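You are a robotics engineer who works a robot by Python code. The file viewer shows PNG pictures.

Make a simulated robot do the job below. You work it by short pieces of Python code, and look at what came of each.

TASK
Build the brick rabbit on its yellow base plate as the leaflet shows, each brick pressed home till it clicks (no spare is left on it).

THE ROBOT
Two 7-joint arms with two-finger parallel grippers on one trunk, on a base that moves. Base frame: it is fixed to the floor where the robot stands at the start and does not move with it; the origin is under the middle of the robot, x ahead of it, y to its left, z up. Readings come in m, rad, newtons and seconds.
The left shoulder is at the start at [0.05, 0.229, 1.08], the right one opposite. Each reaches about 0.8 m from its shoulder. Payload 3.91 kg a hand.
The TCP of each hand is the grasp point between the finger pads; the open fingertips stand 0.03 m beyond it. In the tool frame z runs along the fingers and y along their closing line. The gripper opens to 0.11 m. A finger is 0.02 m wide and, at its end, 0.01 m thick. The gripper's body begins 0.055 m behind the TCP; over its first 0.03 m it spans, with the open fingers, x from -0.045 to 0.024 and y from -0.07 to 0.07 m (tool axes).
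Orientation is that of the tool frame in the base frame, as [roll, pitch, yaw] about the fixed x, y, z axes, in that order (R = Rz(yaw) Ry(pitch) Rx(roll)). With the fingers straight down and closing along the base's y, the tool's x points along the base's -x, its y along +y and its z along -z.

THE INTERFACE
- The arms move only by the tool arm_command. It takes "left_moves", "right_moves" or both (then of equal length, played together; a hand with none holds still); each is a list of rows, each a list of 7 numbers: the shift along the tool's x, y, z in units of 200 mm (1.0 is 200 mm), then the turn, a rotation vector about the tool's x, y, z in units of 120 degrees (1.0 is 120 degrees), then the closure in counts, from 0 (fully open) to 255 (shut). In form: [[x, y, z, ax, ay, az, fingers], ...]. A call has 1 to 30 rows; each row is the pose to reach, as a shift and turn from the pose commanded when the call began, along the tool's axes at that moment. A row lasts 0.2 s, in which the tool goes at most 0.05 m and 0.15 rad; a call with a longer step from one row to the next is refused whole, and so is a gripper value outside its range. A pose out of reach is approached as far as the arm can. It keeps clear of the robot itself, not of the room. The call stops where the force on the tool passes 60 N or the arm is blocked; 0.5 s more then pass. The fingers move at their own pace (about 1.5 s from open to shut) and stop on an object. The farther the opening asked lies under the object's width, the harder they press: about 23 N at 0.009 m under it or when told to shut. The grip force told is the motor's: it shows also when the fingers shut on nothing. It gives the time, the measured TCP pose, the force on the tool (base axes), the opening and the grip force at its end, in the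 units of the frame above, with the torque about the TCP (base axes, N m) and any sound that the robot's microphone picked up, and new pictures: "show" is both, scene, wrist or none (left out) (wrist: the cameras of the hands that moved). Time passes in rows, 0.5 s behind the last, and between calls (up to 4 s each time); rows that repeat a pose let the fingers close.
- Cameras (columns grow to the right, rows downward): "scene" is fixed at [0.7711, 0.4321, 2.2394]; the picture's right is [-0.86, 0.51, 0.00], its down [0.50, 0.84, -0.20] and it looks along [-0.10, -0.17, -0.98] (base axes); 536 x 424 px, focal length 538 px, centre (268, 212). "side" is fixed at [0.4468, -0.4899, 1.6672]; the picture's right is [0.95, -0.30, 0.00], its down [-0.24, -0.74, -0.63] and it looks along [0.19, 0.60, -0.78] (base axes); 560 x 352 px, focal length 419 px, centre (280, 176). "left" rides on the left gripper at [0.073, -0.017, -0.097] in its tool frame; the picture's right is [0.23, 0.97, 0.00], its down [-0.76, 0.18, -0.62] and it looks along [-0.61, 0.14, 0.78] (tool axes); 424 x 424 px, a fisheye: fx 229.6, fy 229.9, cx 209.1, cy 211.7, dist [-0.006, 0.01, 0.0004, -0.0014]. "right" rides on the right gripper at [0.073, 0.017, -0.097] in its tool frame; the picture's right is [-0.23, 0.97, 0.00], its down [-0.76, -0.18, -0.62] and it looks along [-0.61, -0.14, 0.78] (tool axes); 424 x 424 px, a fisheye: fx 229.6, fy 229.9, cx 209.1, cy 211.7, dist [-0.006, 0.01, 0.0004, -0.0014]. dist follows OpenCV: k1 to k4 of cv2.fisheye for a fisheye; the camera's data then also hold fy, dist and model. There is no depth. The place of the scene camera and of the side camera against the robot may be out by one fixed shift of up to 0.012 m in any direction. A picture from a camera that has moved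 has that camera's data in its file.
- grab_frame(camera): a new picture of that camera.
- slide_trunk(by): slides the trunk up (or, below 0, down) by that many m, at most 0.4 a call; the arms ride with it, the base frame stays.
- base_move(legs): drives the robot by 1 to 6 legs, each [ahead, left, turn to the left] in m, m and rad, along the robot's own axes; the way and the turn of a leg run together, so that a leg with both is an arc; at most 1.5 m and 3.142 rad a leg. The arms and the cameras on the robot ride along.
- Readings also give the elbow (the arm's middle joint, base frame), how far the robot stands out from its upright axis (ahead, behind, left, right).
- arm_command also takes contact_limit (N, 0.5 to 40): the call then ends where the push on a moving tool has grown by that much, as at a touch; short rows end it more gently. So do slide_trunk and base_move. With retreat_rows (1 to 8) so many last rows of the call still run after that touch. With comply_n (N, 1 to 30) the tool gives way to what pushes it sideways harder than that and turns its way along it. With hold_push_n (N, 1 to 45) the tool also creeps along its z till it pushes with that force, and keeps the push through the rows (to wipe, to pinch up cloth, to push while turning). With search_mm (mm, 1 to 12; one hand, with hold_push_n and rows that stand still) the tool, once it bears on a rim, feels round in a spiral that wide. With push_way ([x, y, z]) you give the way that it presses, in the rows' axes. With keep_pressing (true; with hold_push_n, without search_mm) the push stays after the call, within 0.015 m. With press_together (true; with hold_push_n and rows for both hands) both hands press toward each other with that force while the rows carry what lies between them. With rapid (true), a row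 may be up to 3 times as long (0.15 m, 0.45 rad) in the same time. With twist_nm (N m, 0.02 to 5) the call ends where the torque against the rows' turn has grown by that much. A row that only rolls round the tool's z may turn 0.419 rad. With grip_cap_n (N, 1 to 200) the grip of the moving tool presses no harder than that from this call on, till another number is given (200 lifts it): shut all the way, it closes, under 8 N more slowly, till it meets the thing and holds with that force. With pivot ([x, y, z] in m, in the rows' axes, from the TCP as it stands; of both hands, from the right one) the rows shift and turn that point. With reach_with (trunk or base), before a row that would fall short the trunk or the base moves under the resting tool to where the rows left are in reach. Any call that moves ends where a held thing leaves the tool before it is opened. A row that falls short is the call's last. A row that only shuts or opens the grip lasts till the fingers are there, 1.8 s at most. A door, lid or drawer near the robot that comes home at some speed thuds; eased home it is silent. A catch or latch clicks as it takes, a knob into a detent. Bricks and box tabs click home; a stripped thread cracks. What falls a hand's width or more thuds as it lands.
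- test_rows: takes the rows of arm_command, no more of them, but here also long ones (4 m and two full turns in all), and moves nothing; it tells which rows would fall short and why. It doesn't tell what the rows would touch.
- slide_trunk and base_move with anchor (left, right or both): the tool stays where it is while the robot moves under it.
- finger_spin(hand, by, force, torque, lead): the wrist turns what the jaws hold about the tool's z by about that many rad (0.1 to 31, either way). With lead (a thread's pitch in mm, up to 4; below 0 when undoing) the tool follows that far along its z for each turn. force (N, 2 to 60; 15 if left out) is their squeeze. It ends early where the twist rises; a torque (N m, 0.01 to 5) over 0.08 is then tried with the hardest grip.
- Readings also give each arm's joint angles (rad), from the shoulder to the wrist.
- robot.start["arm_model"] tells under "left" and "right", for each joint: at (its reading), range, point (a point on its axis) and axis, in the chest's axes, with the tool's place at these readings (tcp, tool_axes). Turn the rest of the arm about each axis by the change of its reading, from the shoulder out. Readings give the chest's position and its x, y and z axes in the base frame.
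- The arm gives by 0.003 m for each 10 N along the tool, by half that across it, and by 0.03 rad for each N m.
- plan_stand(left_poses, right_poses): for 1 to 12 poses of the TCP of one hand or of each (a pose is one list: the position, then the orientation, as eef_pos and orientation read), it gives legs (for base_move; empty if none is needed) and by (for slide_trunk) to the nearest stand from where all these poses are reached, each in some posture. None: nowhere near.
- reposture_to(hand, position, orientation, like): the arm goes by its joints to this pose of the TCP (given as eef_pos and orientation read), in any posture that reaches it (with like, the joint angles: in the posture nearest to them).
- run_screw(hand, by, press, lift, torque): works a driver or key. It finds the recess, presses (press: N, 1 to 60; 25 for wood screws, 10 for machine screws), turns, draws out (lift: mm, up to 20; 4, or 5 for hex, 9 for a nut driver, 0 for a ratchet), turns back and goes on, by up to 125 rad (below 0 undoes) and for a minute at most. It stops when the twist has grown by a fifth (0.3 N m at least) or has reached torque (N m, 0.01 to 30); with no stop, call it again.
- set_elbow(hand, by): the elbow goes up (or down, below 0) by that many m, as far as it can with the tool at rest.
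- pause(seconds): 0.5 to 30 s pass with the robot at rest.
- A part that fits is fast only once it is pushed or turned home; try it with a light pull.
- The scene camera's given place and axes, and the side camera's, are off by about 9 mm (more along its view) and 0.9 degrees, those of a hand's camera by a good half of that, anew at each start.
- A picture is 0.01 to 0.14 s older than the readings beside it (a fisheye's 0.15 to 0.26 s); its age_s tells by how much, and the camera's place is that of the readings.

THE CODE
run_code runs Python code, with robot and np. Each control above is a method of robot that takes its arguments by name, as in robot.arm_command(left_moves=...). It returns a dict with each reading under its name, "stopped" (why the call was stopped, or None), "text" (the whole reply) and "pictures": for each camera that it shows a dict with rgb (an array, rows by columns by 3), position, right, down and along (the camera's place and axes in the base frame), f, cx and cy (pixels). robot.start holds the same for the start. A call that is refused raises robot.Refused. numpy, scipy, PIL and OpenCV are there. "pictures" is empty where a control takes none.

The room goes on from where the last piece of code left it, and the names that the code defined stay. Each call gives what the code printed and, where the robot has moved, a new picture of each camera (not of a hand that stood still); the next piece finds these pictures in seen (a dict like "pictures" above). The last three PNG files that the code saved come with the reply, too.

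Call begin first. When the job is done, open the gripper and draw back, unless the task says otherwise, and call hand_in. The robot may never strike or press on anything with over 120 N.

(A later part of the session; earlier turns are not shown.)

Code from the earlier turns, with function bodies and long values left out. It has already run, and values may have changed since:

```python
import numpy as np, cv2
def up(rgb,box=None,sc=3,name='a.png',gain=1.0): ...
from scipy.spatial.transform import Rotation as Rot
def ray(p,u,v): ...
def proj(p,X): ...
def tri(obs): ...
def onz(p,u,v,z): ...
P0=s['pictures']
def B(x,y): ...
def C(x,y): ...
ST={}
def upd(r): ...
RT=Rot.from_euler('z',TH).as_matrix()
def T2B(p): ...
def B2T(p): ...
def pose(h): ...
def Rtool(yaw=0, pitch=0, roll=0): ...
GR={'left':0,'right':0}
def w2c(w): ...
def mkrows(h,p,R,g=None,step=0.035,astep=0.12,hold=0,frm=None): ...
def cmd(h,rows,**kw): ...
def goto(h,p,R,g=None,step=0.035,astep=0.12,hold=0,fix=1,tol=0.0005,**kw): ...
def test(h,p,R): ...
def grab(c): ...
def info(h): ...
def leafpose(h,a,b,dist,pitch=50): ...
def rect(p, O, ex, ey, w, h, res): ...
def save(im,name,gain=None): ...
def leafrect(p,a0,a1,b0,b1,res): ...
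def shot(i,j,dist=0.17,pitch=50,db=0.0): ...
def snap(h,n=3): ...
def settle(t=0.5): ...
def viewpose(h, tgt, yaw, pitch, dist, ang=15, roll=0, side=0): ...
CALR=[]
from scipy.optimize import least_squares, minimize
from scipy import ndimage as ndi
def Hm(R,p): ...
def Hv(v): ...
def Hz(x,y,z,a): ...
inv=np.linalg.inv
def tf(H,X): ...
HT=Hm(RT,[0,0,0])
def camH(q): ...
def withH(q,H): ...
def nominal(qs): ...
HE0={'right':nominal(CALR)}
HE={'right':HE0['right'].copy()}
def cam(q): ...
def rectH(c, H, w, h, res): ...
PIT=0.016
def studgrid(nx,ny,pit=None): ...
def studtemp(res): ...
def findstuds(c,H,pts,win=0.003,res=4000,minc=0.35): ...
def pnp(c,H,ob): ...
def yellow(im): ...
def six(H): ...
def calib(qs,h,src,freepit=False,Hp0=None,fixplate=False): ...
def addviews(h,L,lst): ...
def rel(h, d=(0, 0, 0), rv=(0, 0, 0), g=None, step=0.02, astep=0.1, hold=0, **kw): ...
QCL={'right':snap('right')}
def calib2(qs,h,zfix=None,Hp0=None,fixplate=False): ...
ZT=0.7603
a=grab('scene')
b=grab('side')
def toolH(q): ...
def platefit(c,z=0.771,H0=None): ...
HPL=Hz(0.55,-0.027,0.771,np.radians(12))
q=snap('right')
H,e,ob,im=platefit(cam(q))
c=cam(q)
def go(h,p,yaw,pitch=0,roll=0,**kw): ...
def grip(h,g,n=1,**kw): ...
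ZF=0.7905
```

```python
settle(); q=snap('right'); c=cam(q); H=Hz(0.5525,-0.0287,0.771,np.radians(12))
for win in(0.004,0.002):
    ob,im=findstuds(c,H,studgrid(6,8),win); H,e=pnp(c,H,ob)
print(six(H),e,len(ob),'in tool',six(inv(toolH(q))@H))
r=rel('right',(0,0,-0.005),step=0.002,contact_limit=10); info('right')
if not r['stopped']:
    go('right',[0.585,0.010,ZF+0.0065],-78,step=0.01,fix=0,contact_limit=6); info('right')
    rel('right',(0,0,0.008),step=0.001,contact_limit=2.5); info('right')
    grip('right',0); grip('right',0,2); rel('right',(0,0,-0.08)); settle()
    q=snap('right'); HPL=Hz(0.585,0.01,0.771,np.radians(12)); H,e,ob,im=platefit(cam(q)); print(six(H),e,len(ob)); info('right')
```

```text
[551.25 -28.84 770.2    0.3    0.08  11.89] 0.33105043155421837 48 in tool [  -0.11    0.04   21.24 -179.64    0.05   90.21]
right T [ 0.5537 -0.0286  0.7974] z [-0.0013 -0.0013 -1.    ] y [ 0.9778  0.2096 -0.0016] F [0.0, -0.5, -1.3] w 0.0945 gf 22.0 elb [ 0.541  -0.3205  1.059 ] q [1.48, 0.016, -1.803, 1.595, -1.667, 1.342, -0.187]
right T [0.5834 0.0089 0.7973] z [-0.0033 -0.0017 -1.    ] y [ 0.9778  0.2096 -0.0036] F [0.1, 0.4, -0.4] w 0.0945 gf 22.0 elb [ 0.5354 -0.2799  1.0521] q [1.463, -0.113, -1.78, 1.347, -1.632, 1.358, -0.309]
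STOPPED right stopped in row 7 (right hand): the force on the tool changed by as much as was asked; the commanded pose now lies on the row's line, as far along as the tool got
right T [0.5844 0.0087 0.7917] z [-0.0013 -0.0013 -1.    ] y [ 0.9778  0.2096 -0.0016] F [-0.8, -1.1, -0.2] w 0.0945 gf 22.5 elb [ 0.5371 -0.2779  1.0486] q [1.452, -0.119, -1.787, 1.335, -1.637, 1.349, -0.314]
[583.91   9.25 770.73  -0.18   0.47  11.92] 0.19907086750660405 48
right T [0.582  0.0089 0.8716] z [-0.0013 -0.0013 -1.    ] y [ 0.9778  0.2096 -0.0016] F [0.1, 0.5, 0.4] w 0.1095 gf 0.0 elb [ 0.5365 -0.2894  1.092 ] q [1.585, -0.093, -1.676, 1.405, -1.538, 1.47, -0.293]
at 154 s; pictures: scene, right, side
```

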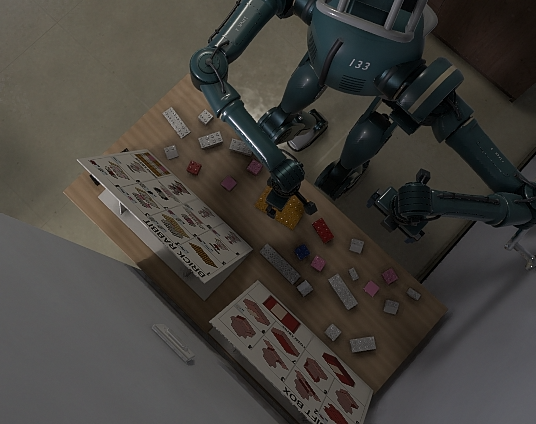

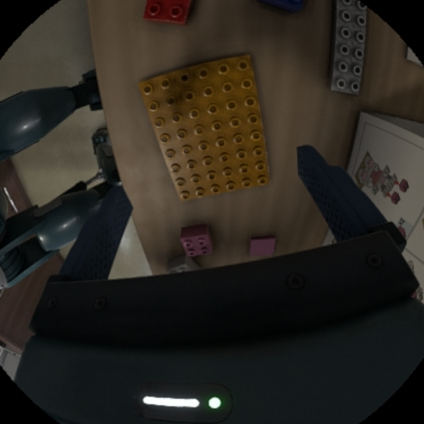

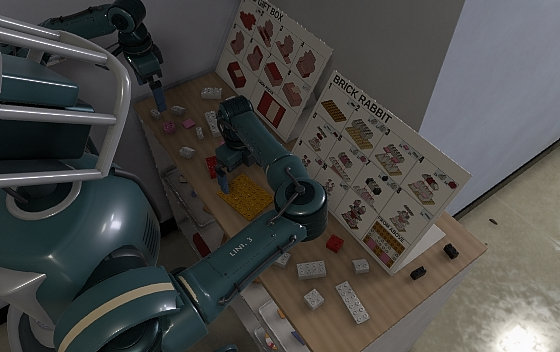

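```python
HPL=Hz(0.5839,0.00925,0.7709,np.radians(11.92)); PC=np.array([0.584,0.009,0.771])
SV=[]
for pt in([0.64,-0.13,0.93],[0.66,-0.26,0.93],[0.66,-0.37,0.93]):
    go('right',pt,0,fix=0); settle(); SV.append(snap('right'))
go('right',[0.55,-0.30,0.97],0,fix=0)
go('left',[0.60,0.15,0.95],0,fix=0)
CALL=[]
addviews('left',CALL,[(0,0,0.21,12,0,0.1),(0,0,0.22,8,0,0.45),(0,0,0.22,8,0,-0.3),(0,0,0.23,30,0,0.1),(0,0,0.22,3,0,0.1),(0,25,0.22,3,0,0.1),(0,-20,0.23,25,0,0.1),(0,0,0.22,15,-22,0.1),(0,0,0.22,15,15,0.1),
 (-40,0,0.21,15,0,0.1),(-77,0,0.21,12,0,0.1),(-77,0,0.2,22,0,0.1),(-30,0,0.21,15,0,0.1),(13,0,0.2,20,0,0.1),(55,0,0.21,15,0,0.1),(103,0,0.21,12,0,0.1),(103,0,0.2,22,0,0.1),(70,0,0.21,12,0,0.1)])
he,Hp=calib2(CALL,'left',zfix=0.7709,Hp0=HPL); print(he)
```

```text
[0.6136 0.0051 0.8784] [580.62  10.62 771.38  -0.15  -0.39  12.02] 0.11 48
[ 0.6291 -0.0643  0.8727] [580.73  10.01 771.88  -0.31  -0.05  12.02] 0.1 48
[0.6277 0.0892 0.8827] [580.27  10.64 770.23  -0.19  -0.31  12.13] 0.09 48
[0.5426 0.0031 0.8722] [581.75  11.53 756.23  -0.66  -4.7   12.5 ] 0.6 28
[0.6455 0.0041 0.8926] [580.77  10.12 770.52   0.06  -0.15  12.04] 0.09 48
[0.5884 0.0041 0.9072] [580.74  10.22 769.11  -0.31  -0.03  11.9 ] 0.07 48
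[0.5995 0.0031 0.8829] [581.16  10.07 772.33  -0.03  -0.59  12.06] 0.18 48
[0.6003 0.0473 0.8789] [580.84   9.88 771.6   -0.42  -0.39  12.08] 0.12 48
[ 0.6003 -0.0253  0.8803] [581.28   9.41 770.53  -0.07  -0.32  12.09] 0.16 48
[ 0.596  -0.0061  0.8758] [582.71  13.54 770.4   -0.31  -0.05  12.1 ] 0.13 48
[ 0.5869 -0.0207  0.8784] [584.58  13.16 771.33  -0.52   0.27  12.05] 0.13 48
[0.5808 0.0099 0.8585] [584.79  13.76 770.96  -0.25   0.31  12.05] 0.14 48
[ 0.5984 -0.0038  0.8758] [581.23  12.04 771.56  -0.4   -0.09  11.91] 0.12 48
[0.5895 0.0073 0.861 ] [580.92   9.92 772.14  -0.08  -0.35  12.05] 0.12 48
[0.598  0.0223 0.8758] [581.51   6.73 771.28   0.1   -0.27  12.06] 0.18 48
[0.5811 0.0387 0.8784] [584.52   5.47 771.24   0.32   0.14  12.01] 0.13 48
[0.5872 0.0081 0.8585] [584.74   5.25 771.19   0.1   -0.28  12.02] 0.19 48
[0.5978 0.0354 0.8784] [582.39   6.18 770.62   0.1   -0.34  12.09] 0.16 48
dHE [-2.42  3.41  2.88  0.22  0.22 -0.03] plate [584.66   9.44 770.86   0.     0.    12.21] pose noise [0.0002 0.0004 0.0003 0.0006 0.0004 0.0004] sd [0.0004 0.0004 0.0002 0.0019 0.0024 0.0026 0.0001 0.0001 0.0002 0.0031]
[[ 0.2292 -0.7639 -0.6032  0.0681]
 [ 0.9734  0.1777  0.1448 -0.0184]
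 [-0.0034 -0.6204  0.7843 -0.0969]
 [ 0.      0.      0.      1.    ]]
at 199 s; pictures: scene, right, left, side
```

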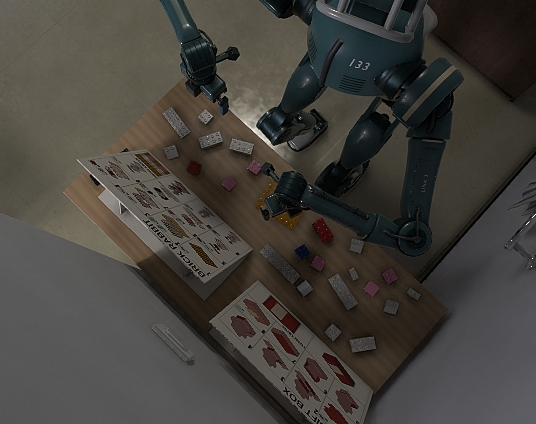

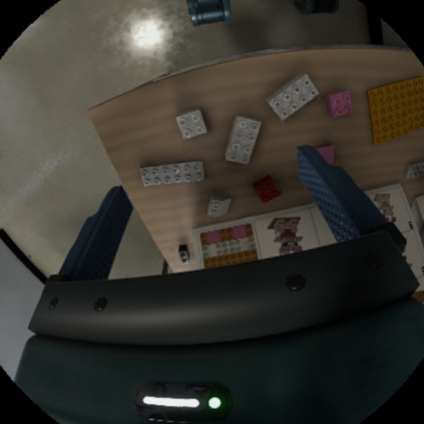

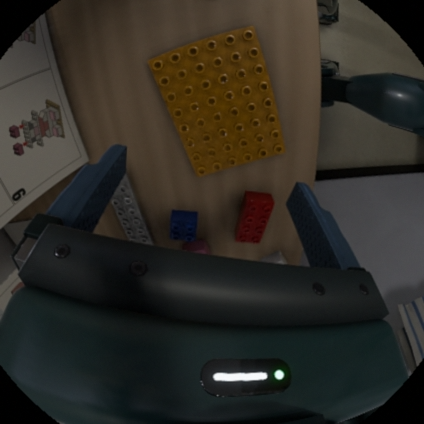

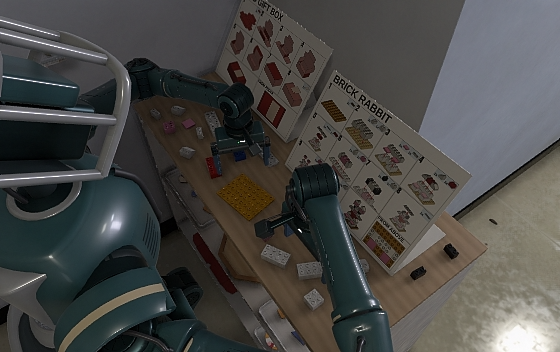

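```python
HE['left']=he; HPL=Hz(0.5844,0.0094,0.7709,np.radians(12.05))
for pt in([0.67,0.14,0.93],[0.66,0.26,0.93],[0.65,0.36,0.94]):
    go('left',pt,0,fix=0); settle(); SV.append(snap('left')); info('left')
go('left',[0.55,0.27,0.99],0,fix=0)
def topmap(q,x0,x1,y0,y1,z,res=3000,grid=True):
    # picture up = +x, left = +y (table axes)
    im=rect(cam(q),np.array([x1,y1,z]),np.array([0,-1.,0]),np.array([-1.,0,0]),y1-y0,x1-x0,res)
    im=np.clip(im*220/np.percentile(im,99),0,255).astype(np.uint8).copy()
    if grid:
        for x in np.arange(np.ceil(x0/.05)*.05,x1,.05):
            v=int((x1-x)*res);cv2.line(im,(0,v),(im.shape[1],v),(0,255,255),1);cv2.putText(im,'%.2f'%x,(2,v-3),0,.5,(0,255,255),1)
        for y in np.arange(np.ceil(y0/.05)*.05,y1,.05):
            u=int((y1-y)*res);cv2.line(im,(u,0),(u,im.shape[0]),(0,255,255),1);cv2.putText(im,'%.2f'%y,(u+2,14),0,.5,(0,255,255),1)
    return im
save(topmap(SV[1],0.48,0.76,-0.47,-0.05,ZT+0.02),'a.png',1)
save(topmap(SV[3],0.48,0.76,-0.05,0.33,ZT+0.02),'b.png',1)
save(topmap(SV[5],0.48,0.76,0.18,0.56,ZT+0.02),'c.png',1)
```

```text
left T [0.6695 0.1423 0.9299] z [-0.001   0.0016 -1.    ] y [-0.0006  1.      0.0016] F [0.6, -0.1, -0.2] w 0.11 gf 0.0 elb [0.4557 0.3395 1.0508] q [1.347, 0.827, -1.175, 1.682, 1.442, -1.817, 0.813]
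left T [0.6591 0.2593 0.9337] z [-0.001   0.0016 -1.    ] y [-0.0016  1.      0.0016] F [-0.9, 0.1, 0.3] w 0.11 gf 0.0 elb [0.3945 0.3882 1.0605] q [1.306, 1.075, -1.117, 1.634, 1.456, -1.798, 0.522]
left T [0.6509 0.3573 0.9383] z [-0.      0.0016 -1.    ] y [-0.0006  1.      0.0016] F [-0.1, 0.5, 0.5] w 0.11 gf 0.1 elb [0.359  0.4072 1.064 ] q [1.292, 1.206, -1.08, 1.475, 1.447, -1.789, 0.237]
at 206 s; pictures: scene, left, side, a.png, b.png, c.png
```

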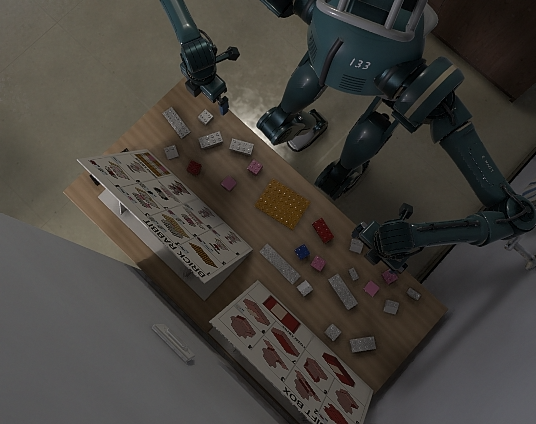

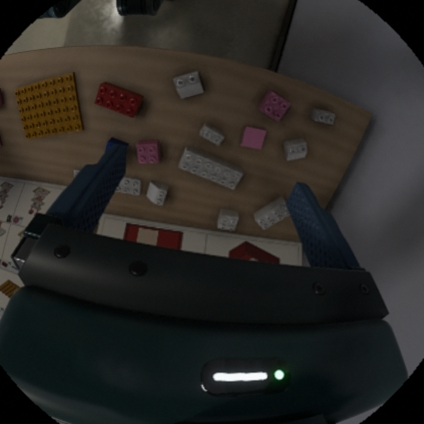

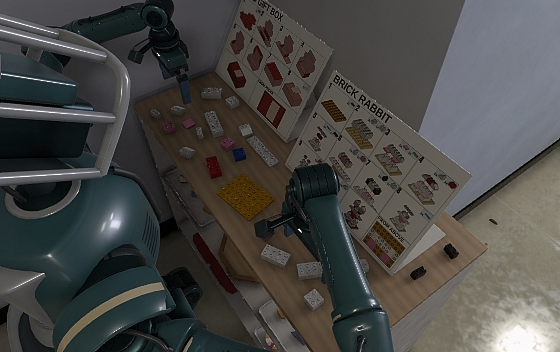

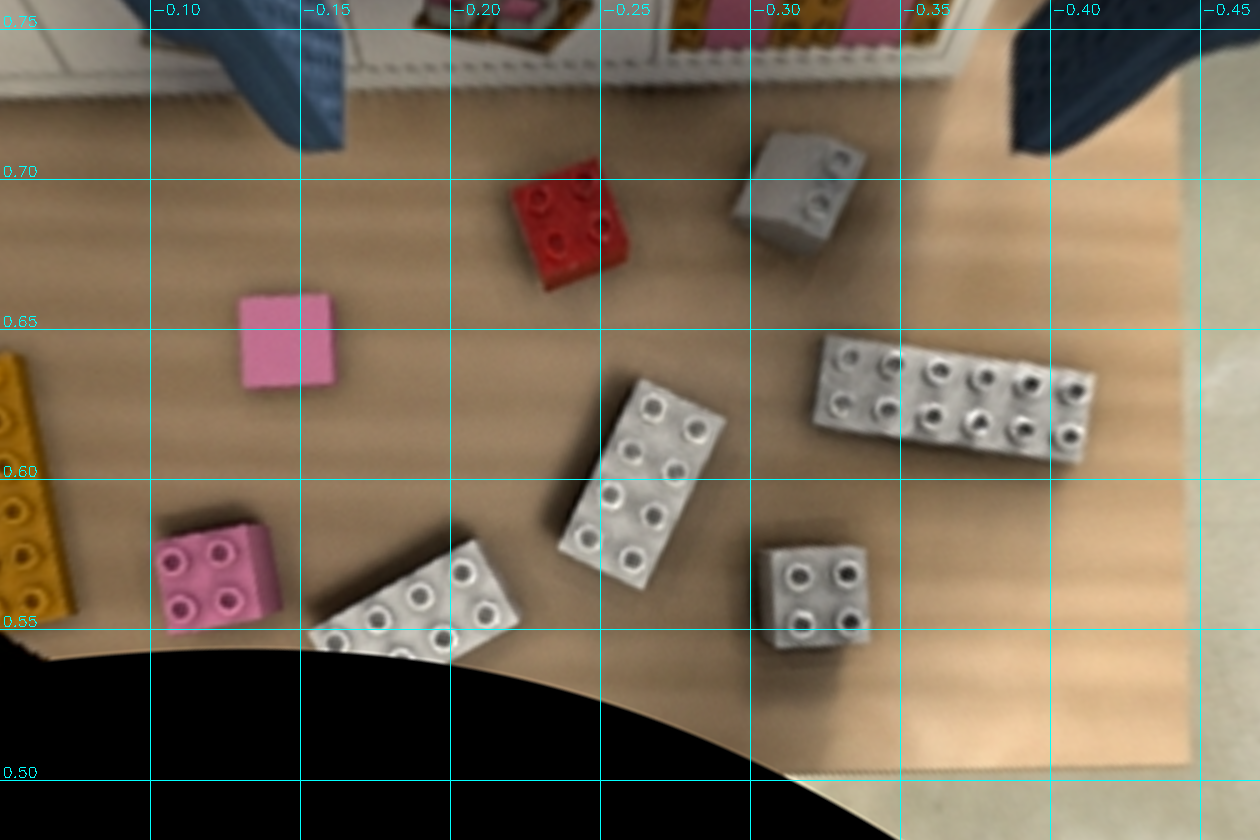

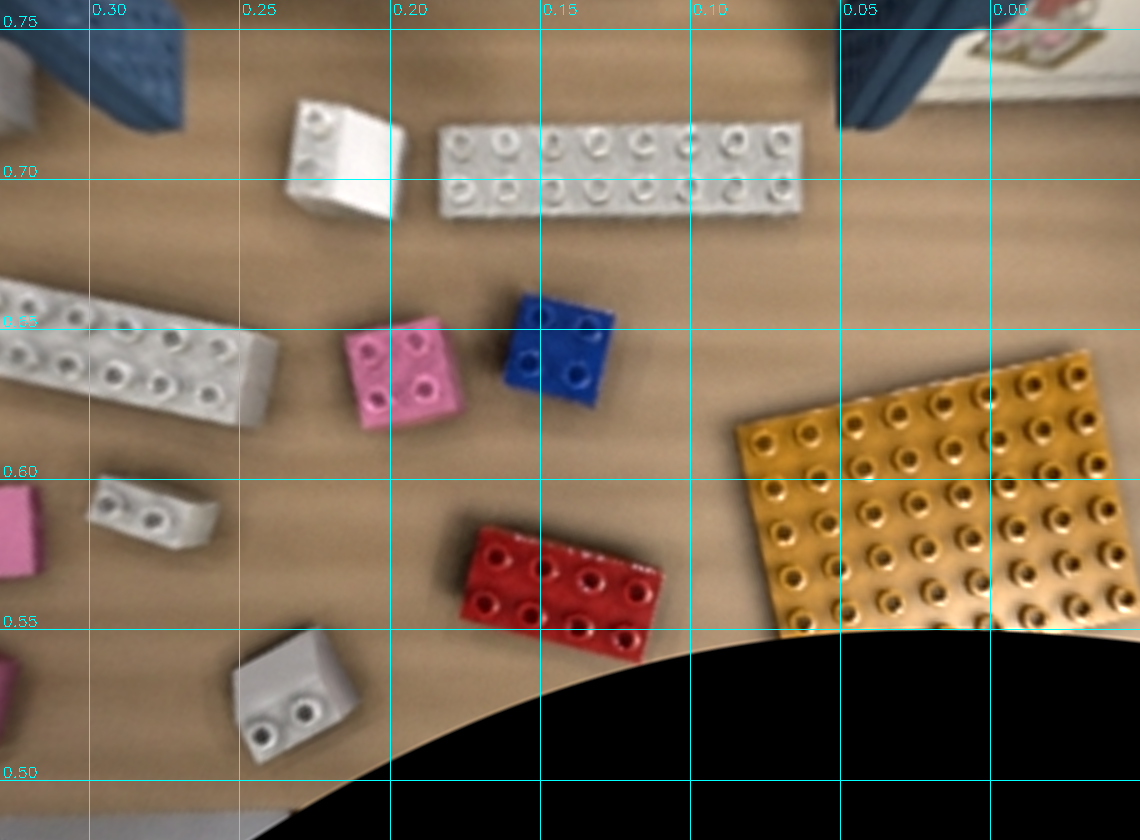

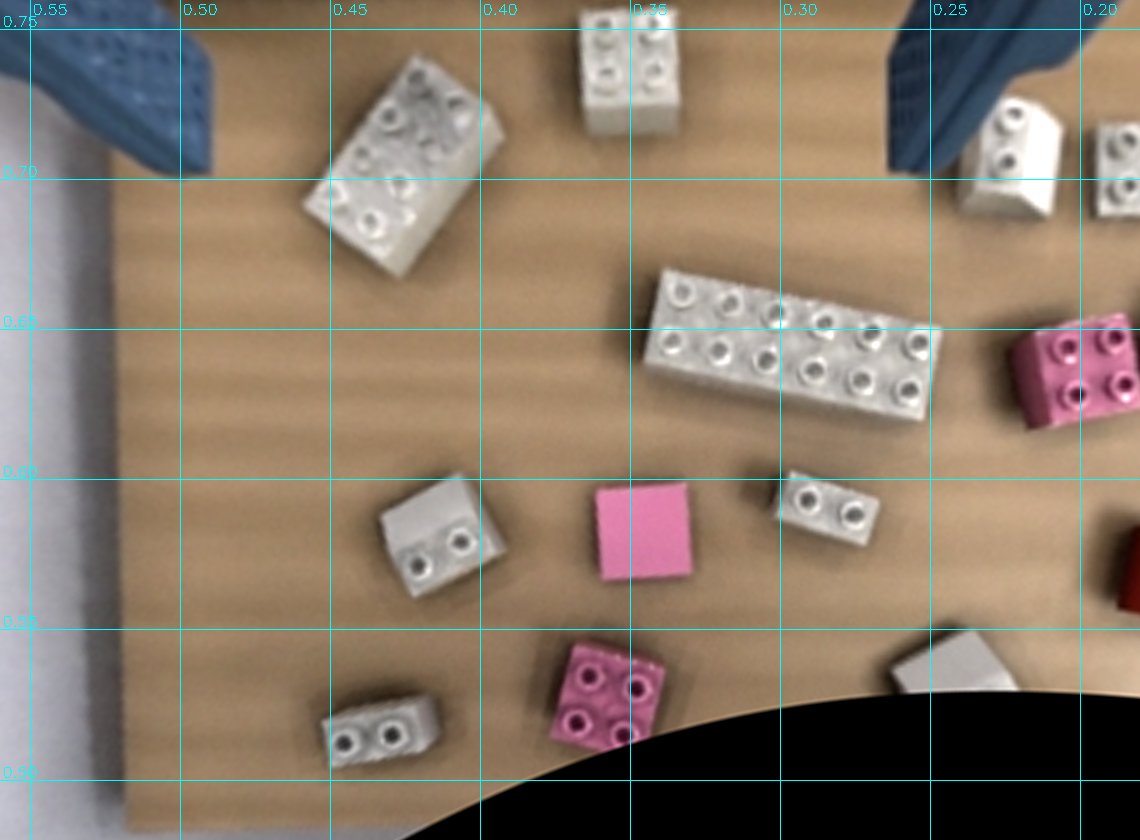

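```python
SH=0.0045; BH=0.0192; PH=0.0064; ZT=0.7600
def part(nx,ny,h=BH,kind='brick',col='w'):
    st=studgrid(nx,ny)
    if kind=='slope': st=st[st[:,1]<0]
    if kind=='tile': st=st[:0]
    st=st+[0,0,h+SH]
    return dict(nx=nx,ny=ny,h=h,kind=kind,col=col,studs=st,hx=nx*PIT/2-0.0001,hy=ny*PIT/2-0.0001)
PLATE=part(6,8,PH,col='y')
def L(nb,npl=0): return PH+nb*BH+npl*PH
def at(x,y,z,a=0): return Hz(x*0.001,y*0.001,z,np.radians(a))
BUILT=[(PLATE,np.eye(4))]
HS=Hz(0.5844,0.0094,ZT,np.radians(12.05))     # structure frame (table level)
def planes(P):
    pl=[([1,0,0],P['hx']),([-1,0,0],P['hx']),([0,1,0],P['hy']),([0,-1,0],P['hy']),([0,0,1],P['h']),([0,0,-1],0)]
    if P['kind']=='slope': pl.append(([0,1,1.0],P['h']))
    return pl
def blocked(o,X,P,H,grow=0.0,top=0.0):
    Hi=inv(H);o=tf(Hi,o);X=tf(Hi,X);d=X-o;t0=np.zeros(len(X));t1=np.ones(len(X))
    for n,b in planes(P):
        n=np.array(n,float);b=b+grow+(top if n[2]>0.5 and n[1]==0 else 0);den=d@n;num=b-o@n
        with np.errstate(divide='ignore',invalid='ignore'): t=num/den
        t0=np.where(den<0,np.maximum(t0,t),t0);t1=np.where(den>0,np.minimum(t1,t),t1)
    return t1>t0+1e-6
def fingers(q):
    T=toolH(q);w=q['w'];out=[]
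    for sg in(1,-1):
        out.append((dict(hx=0.0105,hy=0.005,h=0.09,kind='b'),T@Hm(np.eye(3),[0,sg*(w/2+0.005),-0.06])))
        out.append((dict(hx=0.0115,hy=0.009,h=0.068,kind='b'),T@Hm(np.eye(3),[0,sg*(w/2+0.009),-0.06])))
    out.append((dict(hx=0.035,hy=0.075,h=0.03,kind='b'),T@Hm(np.eye(3),[-0.011,0,-0.083])))
    return out
def inimg(c,X):
    U=proj(c,X);return (np.hypot(U[:,0]-209,U[:,1]-212)<240)&(U.min(1)>3)&(U.max(1)<420)
def visible(c,X,occ,grow=0.0,top=0.0):
    v=inimg(c,X)
    for P,H in occ: v&=~blocked(c['position'],X,P,H,grow,top if P['kind'] not in('b','tile') else 0)
    return v
def edges(P,n=0.002):
    hx,hy,h=P['hx'],P['hy'],P['h'];E=[]
    if P['kind']=='slope': prof=[(-hy,0),(hy,0),(hy,h-hy),(0,h),(-hy,h)]
    else: prof=[(-hy,0),(hy,0),(hy,h),(-hy,h)]
    for k,(y,z) in enumerate(prof):
        y2,z2=prof[(k+1)%len(prof)]
        E+=[([-hx,y,z],[hx,y,z]),([hx,y,z],[hx,y2,z2]),([-hx,y,z],[-hx,y2,z2])]
    X=[];D=[];I=[]
    for k,(a,b) in enumerate(E):
        a=np.array(a);b=np.array(b);l=np.linalg.norm(b-a);m=max(1,int(l/n))
        for t in (np.arange(m)+.5)/m: X.append(a+(b-a)*t);D.append((b-a)/l);I.append(k)
    return np.array(X),np.array(D),np.array(I)
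def overlay(q,items,occ=(),sc=5,margin=15,box=None,both=False):
    c=cam(q);pts=[];allo=list(items)+list(occ)
    for P,H in items:
        X=tf(H,edges(P,0.001)[0]);pts.append((proj(c,X[visible(c,X,allo+fingers(q),-0.0003)]),(0,255,0)))
        if len(P['studs']):
            a=np.linspace(0,2*np.pi,12,endpoint=False);X=tf(H,(P['studs'][:,None]+0.0032*np.c_[np.cos(a),np.sin(a),0*a]).reshape(-1,3))
            pts.append((proj(c,X[visible(c,X,allo+fingers(q),-0.0003)]),(0,255,255)))
    U=np.vstack([p for p,_ in pts])
    if box is None: box=np.clip(np.r_[U.min(0)-margin,U.max(0)+margin].astype(int),0,424)
    im=q['rgb'][box[1]:box[3],box[0]:box[2]].astype(np.float32)
    im=np.clip(cv2.resize(im,None,fx=sc,fy=sc,interpolation=cv2.INTER_CUBIC)/np.percentile(im,99.5),0,1)**0.8*250
    im=im.astype(np.uint8); raw=im.copy()
    for U,col in pts:
        for u,v in U: cv2.circle(im,(int(round((u-box[0]+.5)*sc-.5)),int(round((v-box[1]+.5)*sc-.5))),1,col,-1)
    return np.hstack([raw,im]) if both else im
def studobs(q,items,occ=(),win=0.003,minc=0.35):
    # returns list of (item index, stud xyz in part, pixel, score)
    c=cam(q);out=[];fo=fingers(q)
    a=np.linspace(0,2*np.pi,8,endpoint=False);ring=0.0052*np.c_[np.cos(a),np.sin(a),0*a]
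    for k,(P,H) in enumerate(items):
        if not len(P['studs']): continue
        X=tf(H,(P['studs'][:,None]+ring).reshape(-1,3))
        oth=[it for j,it in enumerate(items) if j!=k]+list(occ)
        v=(visible(c,X,oth,0.0003,SH-0.001)&visible(c,X,fo,0.0003)).reshape(-1,8).all(1)
        if not v.any(): continue
        pts=P['studs'][v].copy();z=pts[0,2];pts[:,2]=0
        ob,_=findstuds(c,H@Hz(0,0,z,0),pts,win,minc=minc)
        out+=[(k,p+[0,0,z],u,s_) for p,u,s_ in ob]
    return out
def edgeobs(q,items,occ=(),win=3.0,which=None,minz=None):
    c=cam(q);out=[];allo=list(items)+list(occ);fo=fingers(q)
    img=np.log(np.maximum(q['rgb'],0).astype(np.float32)+10) if False else np.sqrt(np.maximum(q['rgb'],0).astype(np.float32))
    ts=np.arange(-win-0.5,win+0.51,0.25)
    for k,(P,H) in enumerate(items):
        if which is not None and k not in which: continue
        X,D,I=edges(P);W=tf(H,X)
        v=visible(c,W,allo,-0.0003)&visible(c,W,fo,0.0015)
        if minz is not None: v&=(X[:,2]>minz)
        for e in np.unique(I[v]):
            idx=np.where(v&(I==e))[0]
            if len(idx)<3: continue
            idx=idx[1:-1] if len(idx)>5 else idx
            for ch in np.array_split(idx,max(1,len(idx)//4)):
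                U=proj(c,W[ch]);T=proj(c,tf(H,X[ch]+1e-4*D[ch]))-U;T/=np.linalg.norm(T,axis=1)[:,None];N=np.c_[-T[:,1],T[:,0]]
                S=(U[:,None]+ts[None,:,None]*N[:,None]).astype(np.float32)
                pr=cv2.remap(img,S[...,0],S[...,1],cv2.INTER_CUBIC).mean(0)
                g=np.linalg.norm(pr[4:]-pr[:-4],axis=1);j=g.argmax()
                if j in(0,len(g)-1) or g[j]<0.35: continue
                t=ts[j+2]+0.25*0.5*(g[j-1]-g[j+1])/(g[j-1]-2*g[j]+g[j+1])
                m=len(ch)//2;out.append((k,X[ch[m]],U[m]+t*N[m],N[m],g[j]))
    return out
def fit(q,H,items,occ=(),sig=(.01,.01,.0004,.002,.002,.2),wins=(0.005,0.003,0.002),use_edges=True,ew=0.6,H0=None,minz=None,which=None):
    # items given in frame H ; prior about H0 (in its own axes)
    c=cam(q);H0=H.copy() if H0 is None else H0;sig=np.array(sig);v=np.r_[(inv(H0)@H)[:3,3],Rot.from_matrix((inv(H0)@H)[:3,:3]).as_rotvec()]
    for it,win in enumerate(wins):
        H=H0@Hv(v);its=[(P,H@Hp) for P,Hp in items]
        so=studobs(q,its,occ,win)
        eo=edgeobs(q,its,occ,max(1.25,win*230/np.linalg.norm(H[:3,3]-c['position'])*0.8),which,minz) if use_edges and (it>0 or len(so)<2) else []
        SX=np.array([tf(items[k][1],p) for k,p,u,s_ in so]).reshape(-1,3);SU=np.array([o[2] for o in so]).reshape(-1,2)
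        EX=np.array([tf(items[o[0]][1],o[1]) for o in eo]).reshape(-1,3);EU=np.array([o[2] for o in eo]).reshape(-1,2);EN=np.array([o[3] for o in eo]).reshape(-1,2)
        def f(v):
            H=H0@Hv(v);a=(proj(c,tf(H,SX))-SU).ravel()/0.3;b=((proj(c,tf(H,EX))-EU)*EN).sum(1)/ew
            r=np.r_[a,b];r=np.sign(r)*np.sqrt(2*np.log1p(r*r/2))
            return np.r_[r,v/sig]
        v=least_squares(f,v,x_scale=[.001]*3+[.01]*3).x
    H=H0@Hv(v)
    es=np.sqrt(np.mean((proj(c,tf(H,SX))-SU)**2)) if len(so) else 0;ee=np.median(np.abs(((proj(c,tf(H,EX))-EU)*EN).sum(1))) if len(eo) else 0
    return H,'ns %d es %.2f ne %d ee %.2f'%(len(so),es,len(eo),ee)
I4=np.eye(4)
LOOSE={'W22r':(part(2,2),at(560,-324,ZT,2)),'W24a':(part(4,2),at(551,-188,ZT,-61)),'W24b':(part(4,2),at(598,-264,ZT,-26)),
 'P22r':(part(2,2,col='p'),at(567,-120,ZT,11)),'Tr':(part(2,2,PH,'tile','p'),at(649,-140,ZT,1)),'R22':(part(2,2,col='r'),at(689,-240,ZT,19)),
 'Sr':(part(2,2,kind='slope'),at(699,-319,ZT,-25)),'PL26':(part(2,6,PH),at(629,-374,ZT,-8)),
 'PL28':(part(2,8,PH),at(708,121,ZT,0)),'S1':(part(2,2,kind='slope'),at(707,215,ZT,173)),'B22':(part(2,2,col='b'),at(644,142,ZT,-12)),
 'P22a':(part(2,2,col='p'),at(635,196,ZT,11)),'R24':(part(2,4,col='r'),at(562,143,ZT,-14)),'S2':(part(2,2,kind='slope'),at(527,237,ZT,-62)),
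 'W12a':(part(2,1),at(590,285,ZT,73)),'W26':(part(2,6),at(645,296,ZT,-12)),'Tl':(part(2,2,PH,'tile','p'),at(582,345,ZT,3)),
 'P22b':(part(2,2,col='p'),at(525,357,ZT,-15)),'S3':(part(2,2,kind='slope'),at(582,415,ZT,-62)),'W12b':(part(2,1),at(514,436,ZT,100)),
 'W22l':(part(2,2),at(740,351,ZT,0)),'W24s':(part(4,2),at(710,428,ZT,-38))}
ims=[]
for q in SV:
    c=cam(q)
    for n,(P,H) in LOOSE.items():
        ctr=tf(H,[0,0,0.01]); d=np.linalg.norm(ctr[:2]-c['position'][:2]-[0.03,0])
        best=min(SV,key=lambda s_:np.linalg.norm(ctr[:2]-cam(s_)['position'][:2]-[0.03,0]))
        if best is not q: continue
        H2,t=fit(q,H,[(P,I4)],wins=(0.004,0.003,0.002)); print(n,six(H2),t); LOOSE[n]=(P,H2)
save(overlay(SV[1],[v for k,v in LOOSE.items() if v[1][1,3]<0],sc=4),'a.png',1)
save(overlay(SV[4],[v for k,v in LOOSE.items() if v[1][1,3]>0],sc=4),'b.png',1)
```

```text
W24a [ 551. -188.  760.    0.    0.  -61.] ns 5 es 1.54 ne 6 ee 0.66
P22r [ 567. -120.  760.   -0.    0.   11.] ns 0 es 0.00 ne 0 ee 0.00
Tr [ 649. -140.  760.   -0.    0.    1.] ns 0 es 0.00 ne 15 ee 0.37
W24b [ 598. -264.  760.    0.    0.  -26.] ns 8 es 0.43 ne 29 ee 0.58
R22 [ 689. -240.  760.   -0.   -0.   19.] ns 4 es 0.45 ne 17 ee 0.49
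W22r [ 560. -324.  760.    0.    0.    2.] ns 4 es 0.79 ne 16 ee 0.51
Sr [ 699. -319.  760.    0.    0.  -25.] ns 0 es 0.00 ne 3 ee 0.58
PL26 [ 629. -374.  760.    0.    0.   -8.] ns 12 es 0.42 ne 40 ee 0.39
PL28 [709.4  122.7  759.8    0.01   0.03   0.52] ns 16 es 0.25 ne 37 ee 0.23
B22 [644. 142. 760.   0.   0. -12.] ns 4 es 1.07 ne 5 ee 0.27
R24 [562. 143. 760.   0.   0. -14.] ns 8 es 0.70 ne 21 ee 0.37
S1 [707. 215. 760.   0.   0. 173.] ns 0 es 0.00 ne 1 ee 0.04
P22a [635. 196. 760.  -0.   0.  11.] ns 4 es 1.12 ne 11 ee 0.32
S2 [527. 237. 760.   0.   0. -62.] ns 0 es 0.00 ne 10 ee 0.24
W12a [590. 285. 760.  -0.  -0.  73.] ns 2 es 0.73 ne 14 ee 0.23
W26 [645. 296. 760.   0.   0. -12.] ns 12 es 0.56 ne 34 ee 0.39
Tl [582. 345. 760.   0.   0.   3.] ns 0 es 0.00 ne 17 ee 0.56
P22b [525. 357. 760.  -0.   0. -15.] ns 3 es 0.42 ne 10 ee 0.69
S3 [582. 415. 760.  -0.   0. -62.] ns 2 es 0.87 ne 17 ee 0.69
W12b [514. 436. 760.   0.  -0. 100.] ns 2 es 0.26 ne 13 ee 0.21
W22l [741.57 350.11 760.02   0.     0.     2.34] ns 4 es 0.27 ne 18 ee 0.22
W24s [710. 428. 760.   0.  -0. -38.] ns 5 es 0.71 ne 21 ee 0.56
at 206 s; pictures: a.png, b.png
```

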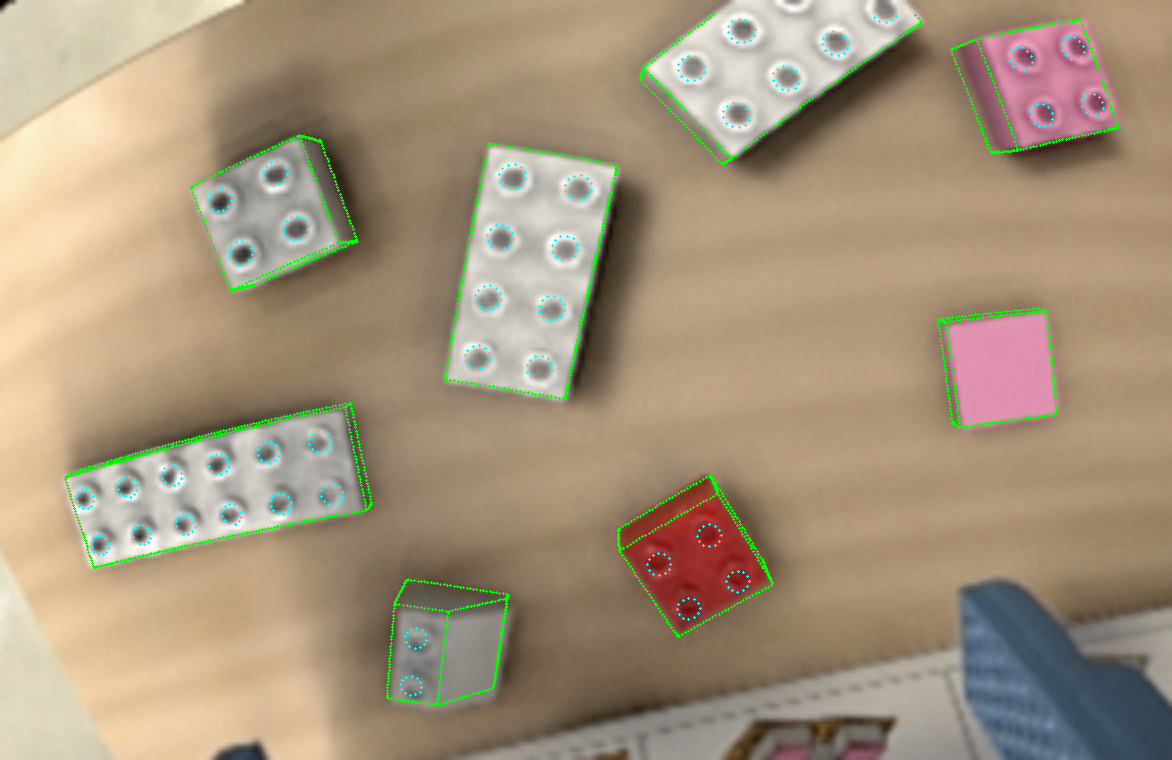

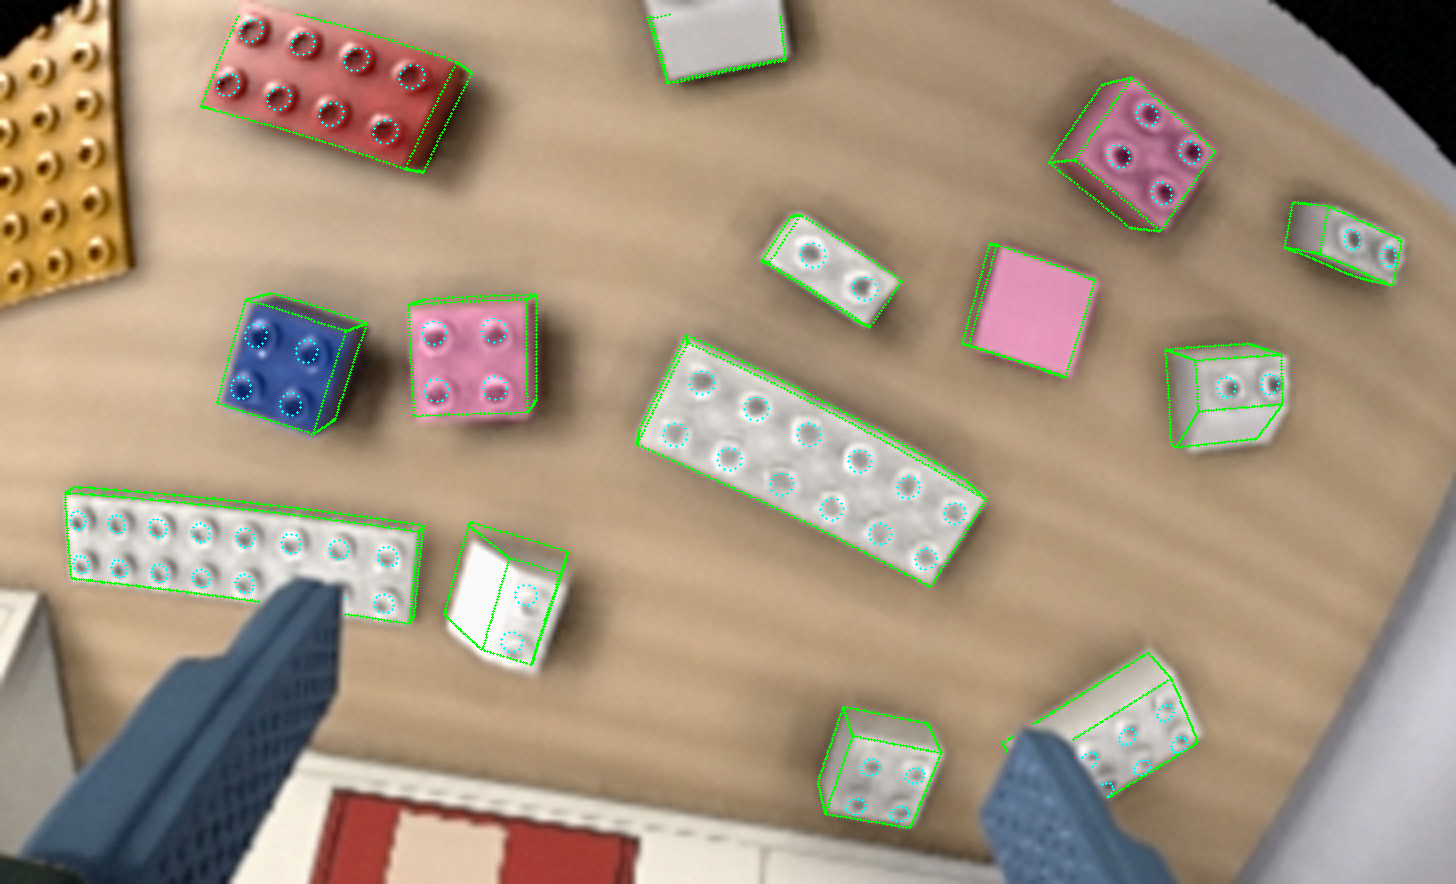

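```python
def fit(q,H,items,occ=(),sig=(.01,.01,.0004,.002,.002,.2),wins=(0.005,0.003,0.002),use_edges=True,ew=0.6,H0=None,minz=None,which=None):
    c=cam(q);H0=H.copy() if H0 is None else H0;sig=np.array(sig);v=np.r_[(inv(H0)@H)[:3,3],Rot.from_matrix((inv(H0)@H)[:3,:3]).as_rotvec()]
    for it,win in enumerate(wins):
        H=H0@Hv(v);its=[(P,H@Hp) for P,Hp in items]
        so=studobs(q,its,occ,win)
        eo=edgeobs(q,its,occ,max(1.25,win*230/np.linalg.norm(H[:3,3]-c['position'])*0.8),which,minz) if use_edges and (it>0 or len(so)<3) else []
        SX=np.array([tf(items[k][1],p) for k,p,u,s_ in so]).reshape(-1,3);SU=np.array([o[2] for o in so]).reshape(-1,2)
        EX=np.array([tf(items[o[0]][1],o[1]) for o in eo]).reshape(-1,3);EU=np.array([o[2] for o in eo]).reshape(-1,2);EN=np.array([o[3] for o in eo]).reshape(-1,2)
        k_=3.0 if it==0 else 1.0
        def f(dv):
            H=H0@Hv(v+dv);a=(proj(c,tf(H,SX))-SU).ravel()/0.3;b=((proj(c,tf(H,EX))-EU)*EN).sum(1)/ew
            r=np.r_[a,b]/k_;r=np.sign(r)*np.sqrt(2*np.log1p(r*r/2))
            return np.r_[r,(v+dv)/sig]
        v=v+least_squares(f,np.zeros(6),x_scale=[.001]*3+[.01]*3).x
    H=H0@Hv(v)
    es=np.sqrt(np.mean((proj(c,tf(H,SX))-SU)**2)) if len(so) else 0;ee=np.median(np.abs(((proj(c,tf(H,EX))-EU)*EN).sum(1))) if len(eo) else 0
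    return H,'ns %d es %.2f ne %d ee %.2f'%(len(so),es,len(eo),ee)
def flat(H,z=None): return Hz(H[0,3],H[1,3],H[2,3] if z is None else z,np.arctan2(H[1,0],H[0,0]))
def yawof(H): return np.degrees(np.arctan2(H[1,0],H[0,0]))
for n,(P,H) in LOOSE.items():
    ctr=tf(H,[0,0,0.01]); q=min(SV,key=lambda s_:np.linalg.norm(ctr[:2]-cam(s_)['position'][:2]-[0.06,0]))
    H2,t=fit(q,H,[(P,I4)],wins=(0.004,0.003,0.002)); print(n,six(H2),t); LOOSE[n]=(P,flat(H2,ZT))
def look(h,name,tyaw,z=0.835,g=None,back=0.0):
    P,H=LOOSE[name]; a=np.radians(tyaw)
    go(h,[H[0,3]+back*np.cos(a),H[1,3]+back*np.sin(a),z],tyaw,g=g,fix=0); settle(); q=snap(h)
    H2,t=fit(q,H,[(P,I4)],wins=(0.005,0.003,0.002)); print('look',name,six(H2),t); LOOSE[name]=(P,flat(H2,ZT))
    return q
go('right',[0.56,-0.324,0.92],-88,g=w2c(0.05),fix=0)
q=look('right','W22r',-88,0.85); info('right')
save(overlay(q,[LOOSE['W22r']],sc=8,both=True),'a.png',1)
```

```text
W22r [ 560.85 -323.32  760.01    0.02    0.01    3.4 ] ns 4 es 0.07 ne 20 ee 0.40
W24a [ 548.79 -187.27  759.94   -0.01    0.    -60.88] ns 8 es 0.09 ne 31 ee 0.10
W24b [ 598.67 -263.95  760.14    0.04    0.    -25.98] ns 8 es 0.11 ne 29 ee 0.25
P22r [ 564.51 -118.14  760.03    0.     -0.01   10.18] ns 4 es 0.09 ne 15 ee 0.11
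Tr [ 647.5  -139.51  759.95   -0.      0.      2.25] ns 0 es 0.00 ne 18 ee 0.16
R22 [ 688.34 -240.15  759.89   -0.     -0.     20.51] ns 4 es 0.13 ne 18 ee 0.50
Sr [ 702.08 -317.62  760.05    0.03   -0.01  -26.5 ] ns 2 es 0.25 ne 15 ee 0.18
PL26 [ 629.38 -374.54  759.91    0.     -0.01   -8.33] ns 12 es 0.08 ne 41 ee 0.18
PL28 [709.46 122.7  759.66   0.01   0.05   0.53] ns 16 es 0.24 ne 37 ee 0.23
S1 [710.6  216.79 760.05   0.01   0.   171.63] ns 2 es 0.21 ne 22 ee 0.41
B22 [644.17 143.72 759.91   0.01   0.   -12.71] ns 4 es 0.19 ne 12 ee 0.47
P22a [636.73 196.52 760.02  -0.    -0.01  11.18] ns 4 es 0.08 ne 19 ee 0.20
R24 [561.09 142.71 759.89   0.    -0.   -14.01] ns 8 es 0.14 ne 19 ee 0.47
S2 [526.67 237.23 760.02  -0.     0.   -62.15] ns 0 es 0.00 ne 11 ee 0.22
W12a [590.6  283.46 760.    -0.01   0.    72.56] ns 2 es 0.07 ne 13 ee 0.39
W26 [645.35 295.23 760.01   0.    -0.01 -12.  ] ns 12 es 0.14 ne 35 ee 0.13
Tl [582.72 345.54 760.02  -0.    -0.     5.79] ns 0 es 0.00 ne 18 ee 0.23
P22b [525.42 357.47 760.04  -0.     0.   -14.79] ns 3 es 0.06 ne 9 ee 0.26
S3 [582.35 416.52 760.04   0.01   0.01 -60.9 ] ns 2 es 0.14 ne 21 ee 0.26
W12b [514.37 435.97 759.99   0.01  -0.   100.07] ns 2 es 0.06 ne 13 ee 0.20
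W22l [741.56 350.11 760.03   0.01   0.     2.37] ns 4 es 0.27 ne 18 ee 0.21
W24s [708.52 427.55 759.93   0.     0.   -35.73] ns 8 es 0.27 ne 29 ee 0.21
look W22r [ 560.07 -324.9   760.1     0.     -0.      2.81] ns 4 es 0.15 ne 20 ee 0.22
right T [ 0.5613 -0.3238  0.8538] z [-0.0056  0.0008 -1.    ] y [ 0.9994  0.0342 -0.0056] F [0.3, 0.2, -0.3] w 0.0501 gf 0.1 elb [ 0.4127 -0.586   1.0867] q [1.55, 0.995, -1.728, 2.115, -1.667, 1.428, -0.485]
at 211 s; pictures: scene, right, side, a.png
```

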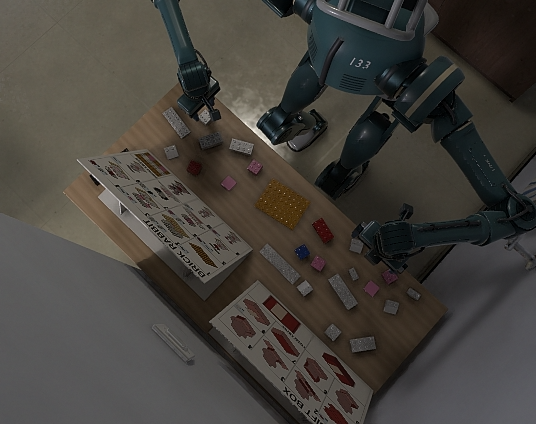

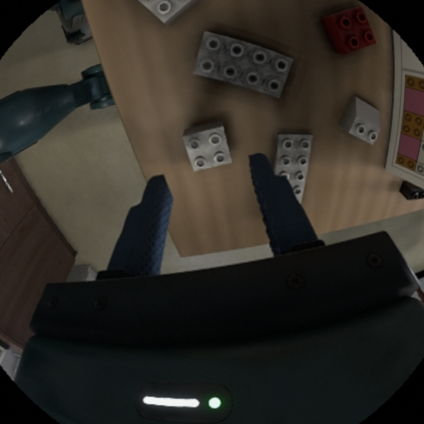

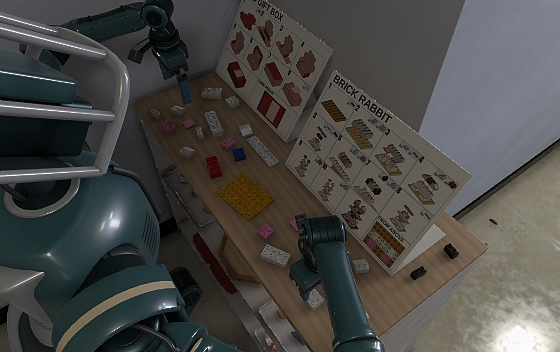

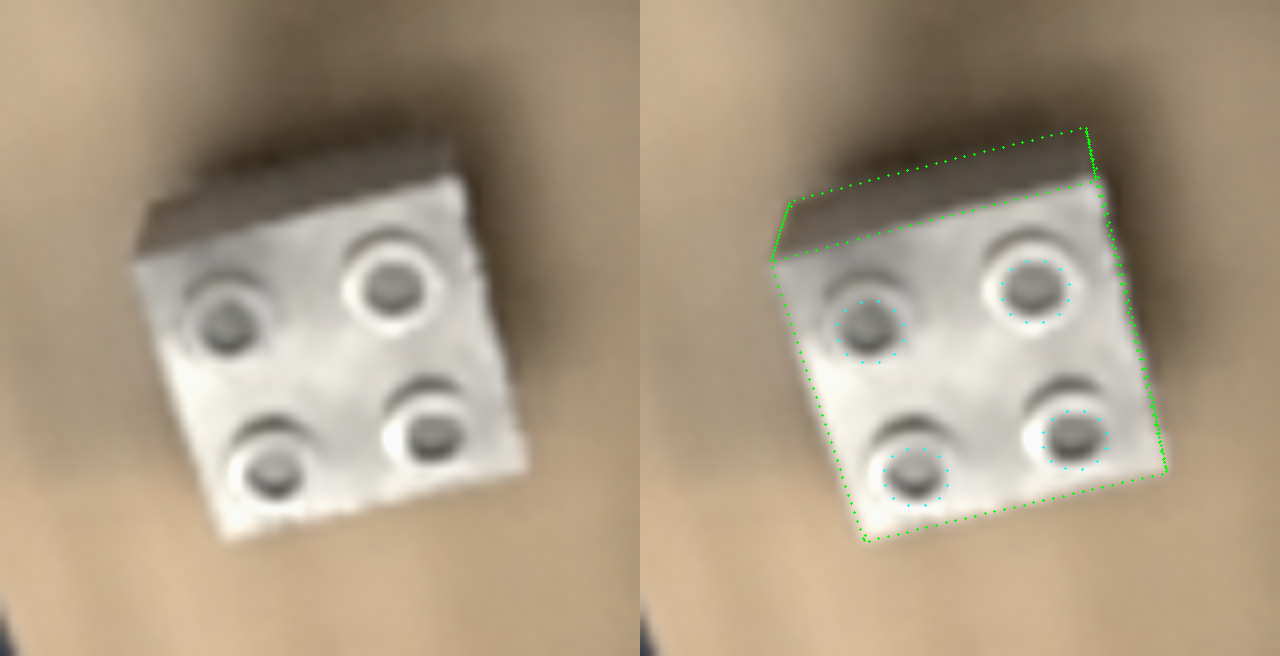

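```python
HELD={}
def Tnow(h):
    p,R=pose(h);return inv(HT)@Hm(R,p)
def goH(h,H,**kw):
    Hb=HT@H;return goto(h,Hb[:3,3],Hb[:3,:3],**kw)
def relH(h,Hfrom,Hto,**kw):
    D=inv(Hfrom)@Hto;return rel(h,D[:3,3],Rot.from_matrix(D[:3,:3]).as_rotvec(),**kw)
def ToolAt(p,yaw,pitch=0,roll=0): return Hm(RT.T@Rtool(yaw,pitch,roll),p)
def pick(h,name,q,dyaw,tip=0.008,off=(0,0),width=0.032,lift=0.04,pitch=0,roll=0):
    # q: picture at the present pose; dyaw: tool yaw minus part yaw ; off: grip point in the part frame
    P,H=LOOSE[name];c=tf(H,[off[0],off[1],tip]);ty=yawof(H)+dyaw
    Tg=ToolAt(c,ty,pitch,roll)@Hz(0,0,-0.0305,0);Tq=toolH(q)
    Ta=Hz(0,0,P['h']+SH+0.004-tip,0)@Tg
    relH(h,Tq,Ta,hold=1);q2=snap(h,1);Ta2=toolH(q2)
    Hn,t=fit(q2,H,[(P,I4)],wins=(0.003,0.002));print('pre',six(Hn),t)
    if np.linalg.norm(Hn[:2,3]-H[:2,3])>0.003: print('moved?');return None
    Tg=Hz(*((Hn[:3,3]-H[:3,3])*[.7,.7,0]),0)@Tg
    r=relH(h,Ta2,Tg,step=0.005,contact_limit=4)
    if r['stopped']: info(h);return None
    grip(h,w2c(width-0.012));grip(h,GR[h],2);info(h)
    if abs(ST[h+'_grip_width']-width)>0.004: print('bad width');return None
    q3=snap(h);T=toolH(q3)
    G0=inv(T)@Hn;G0[1,3]=0
    # square the part with the jaws
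    a=np.arctan2(G0[1,0],G0[0,0]);G0[:3,:3]=Rot.from_euler('z',np.round(a/(np.pi/2))*np.pi/2-a).as_matrix()@G0[:3,:3]
    up_=T[:3,:3].T@[0,0,lift];rel(h,up_,step=0.015);settle()
    HELD[h]=dict(name=name,P=P,G=G0,G0=G0)
    q4=snap(h);inhand(h,q4);return q4
def inhand(h,q,sig=(.002,.002,.0007,.01,.01,.01)):
    d=HELD[h];T=toolH(q)
    H,t=fit(q,T@d['G'],[(d['P'],I4)],sig=sig,wins=(0.003,0.002,0.002),H0=T@d['G0']);d['G']=inv(T)@H
    print('inhand',six(d['G']),t,'prior',six(d['G0']));return H
q=pick('right','W22r',q,-90)
save(overlay(q,[(HELD['right']['P'],toolH(q)@HELD['right']['G'])],sc=7,both=True),'a.png',1)
```

```text
pre [ 561.49 -322.17  759.34   -0.02    0.01    3.02] ns 4 es 0.49 ne 17 ee 0.42
moved?
Traceback (most recent call last):
  File "code27", line 35, in <module>
    save(overlay(q,[(HELD['right']['P'],toolH(q)@HELD['right']['G'])],sc=7,both=True),'a.png',1)
                     ~~~~^^^^^^^^^
KeyError: 'right'
at 212 s; pictures: scene, right, side
```

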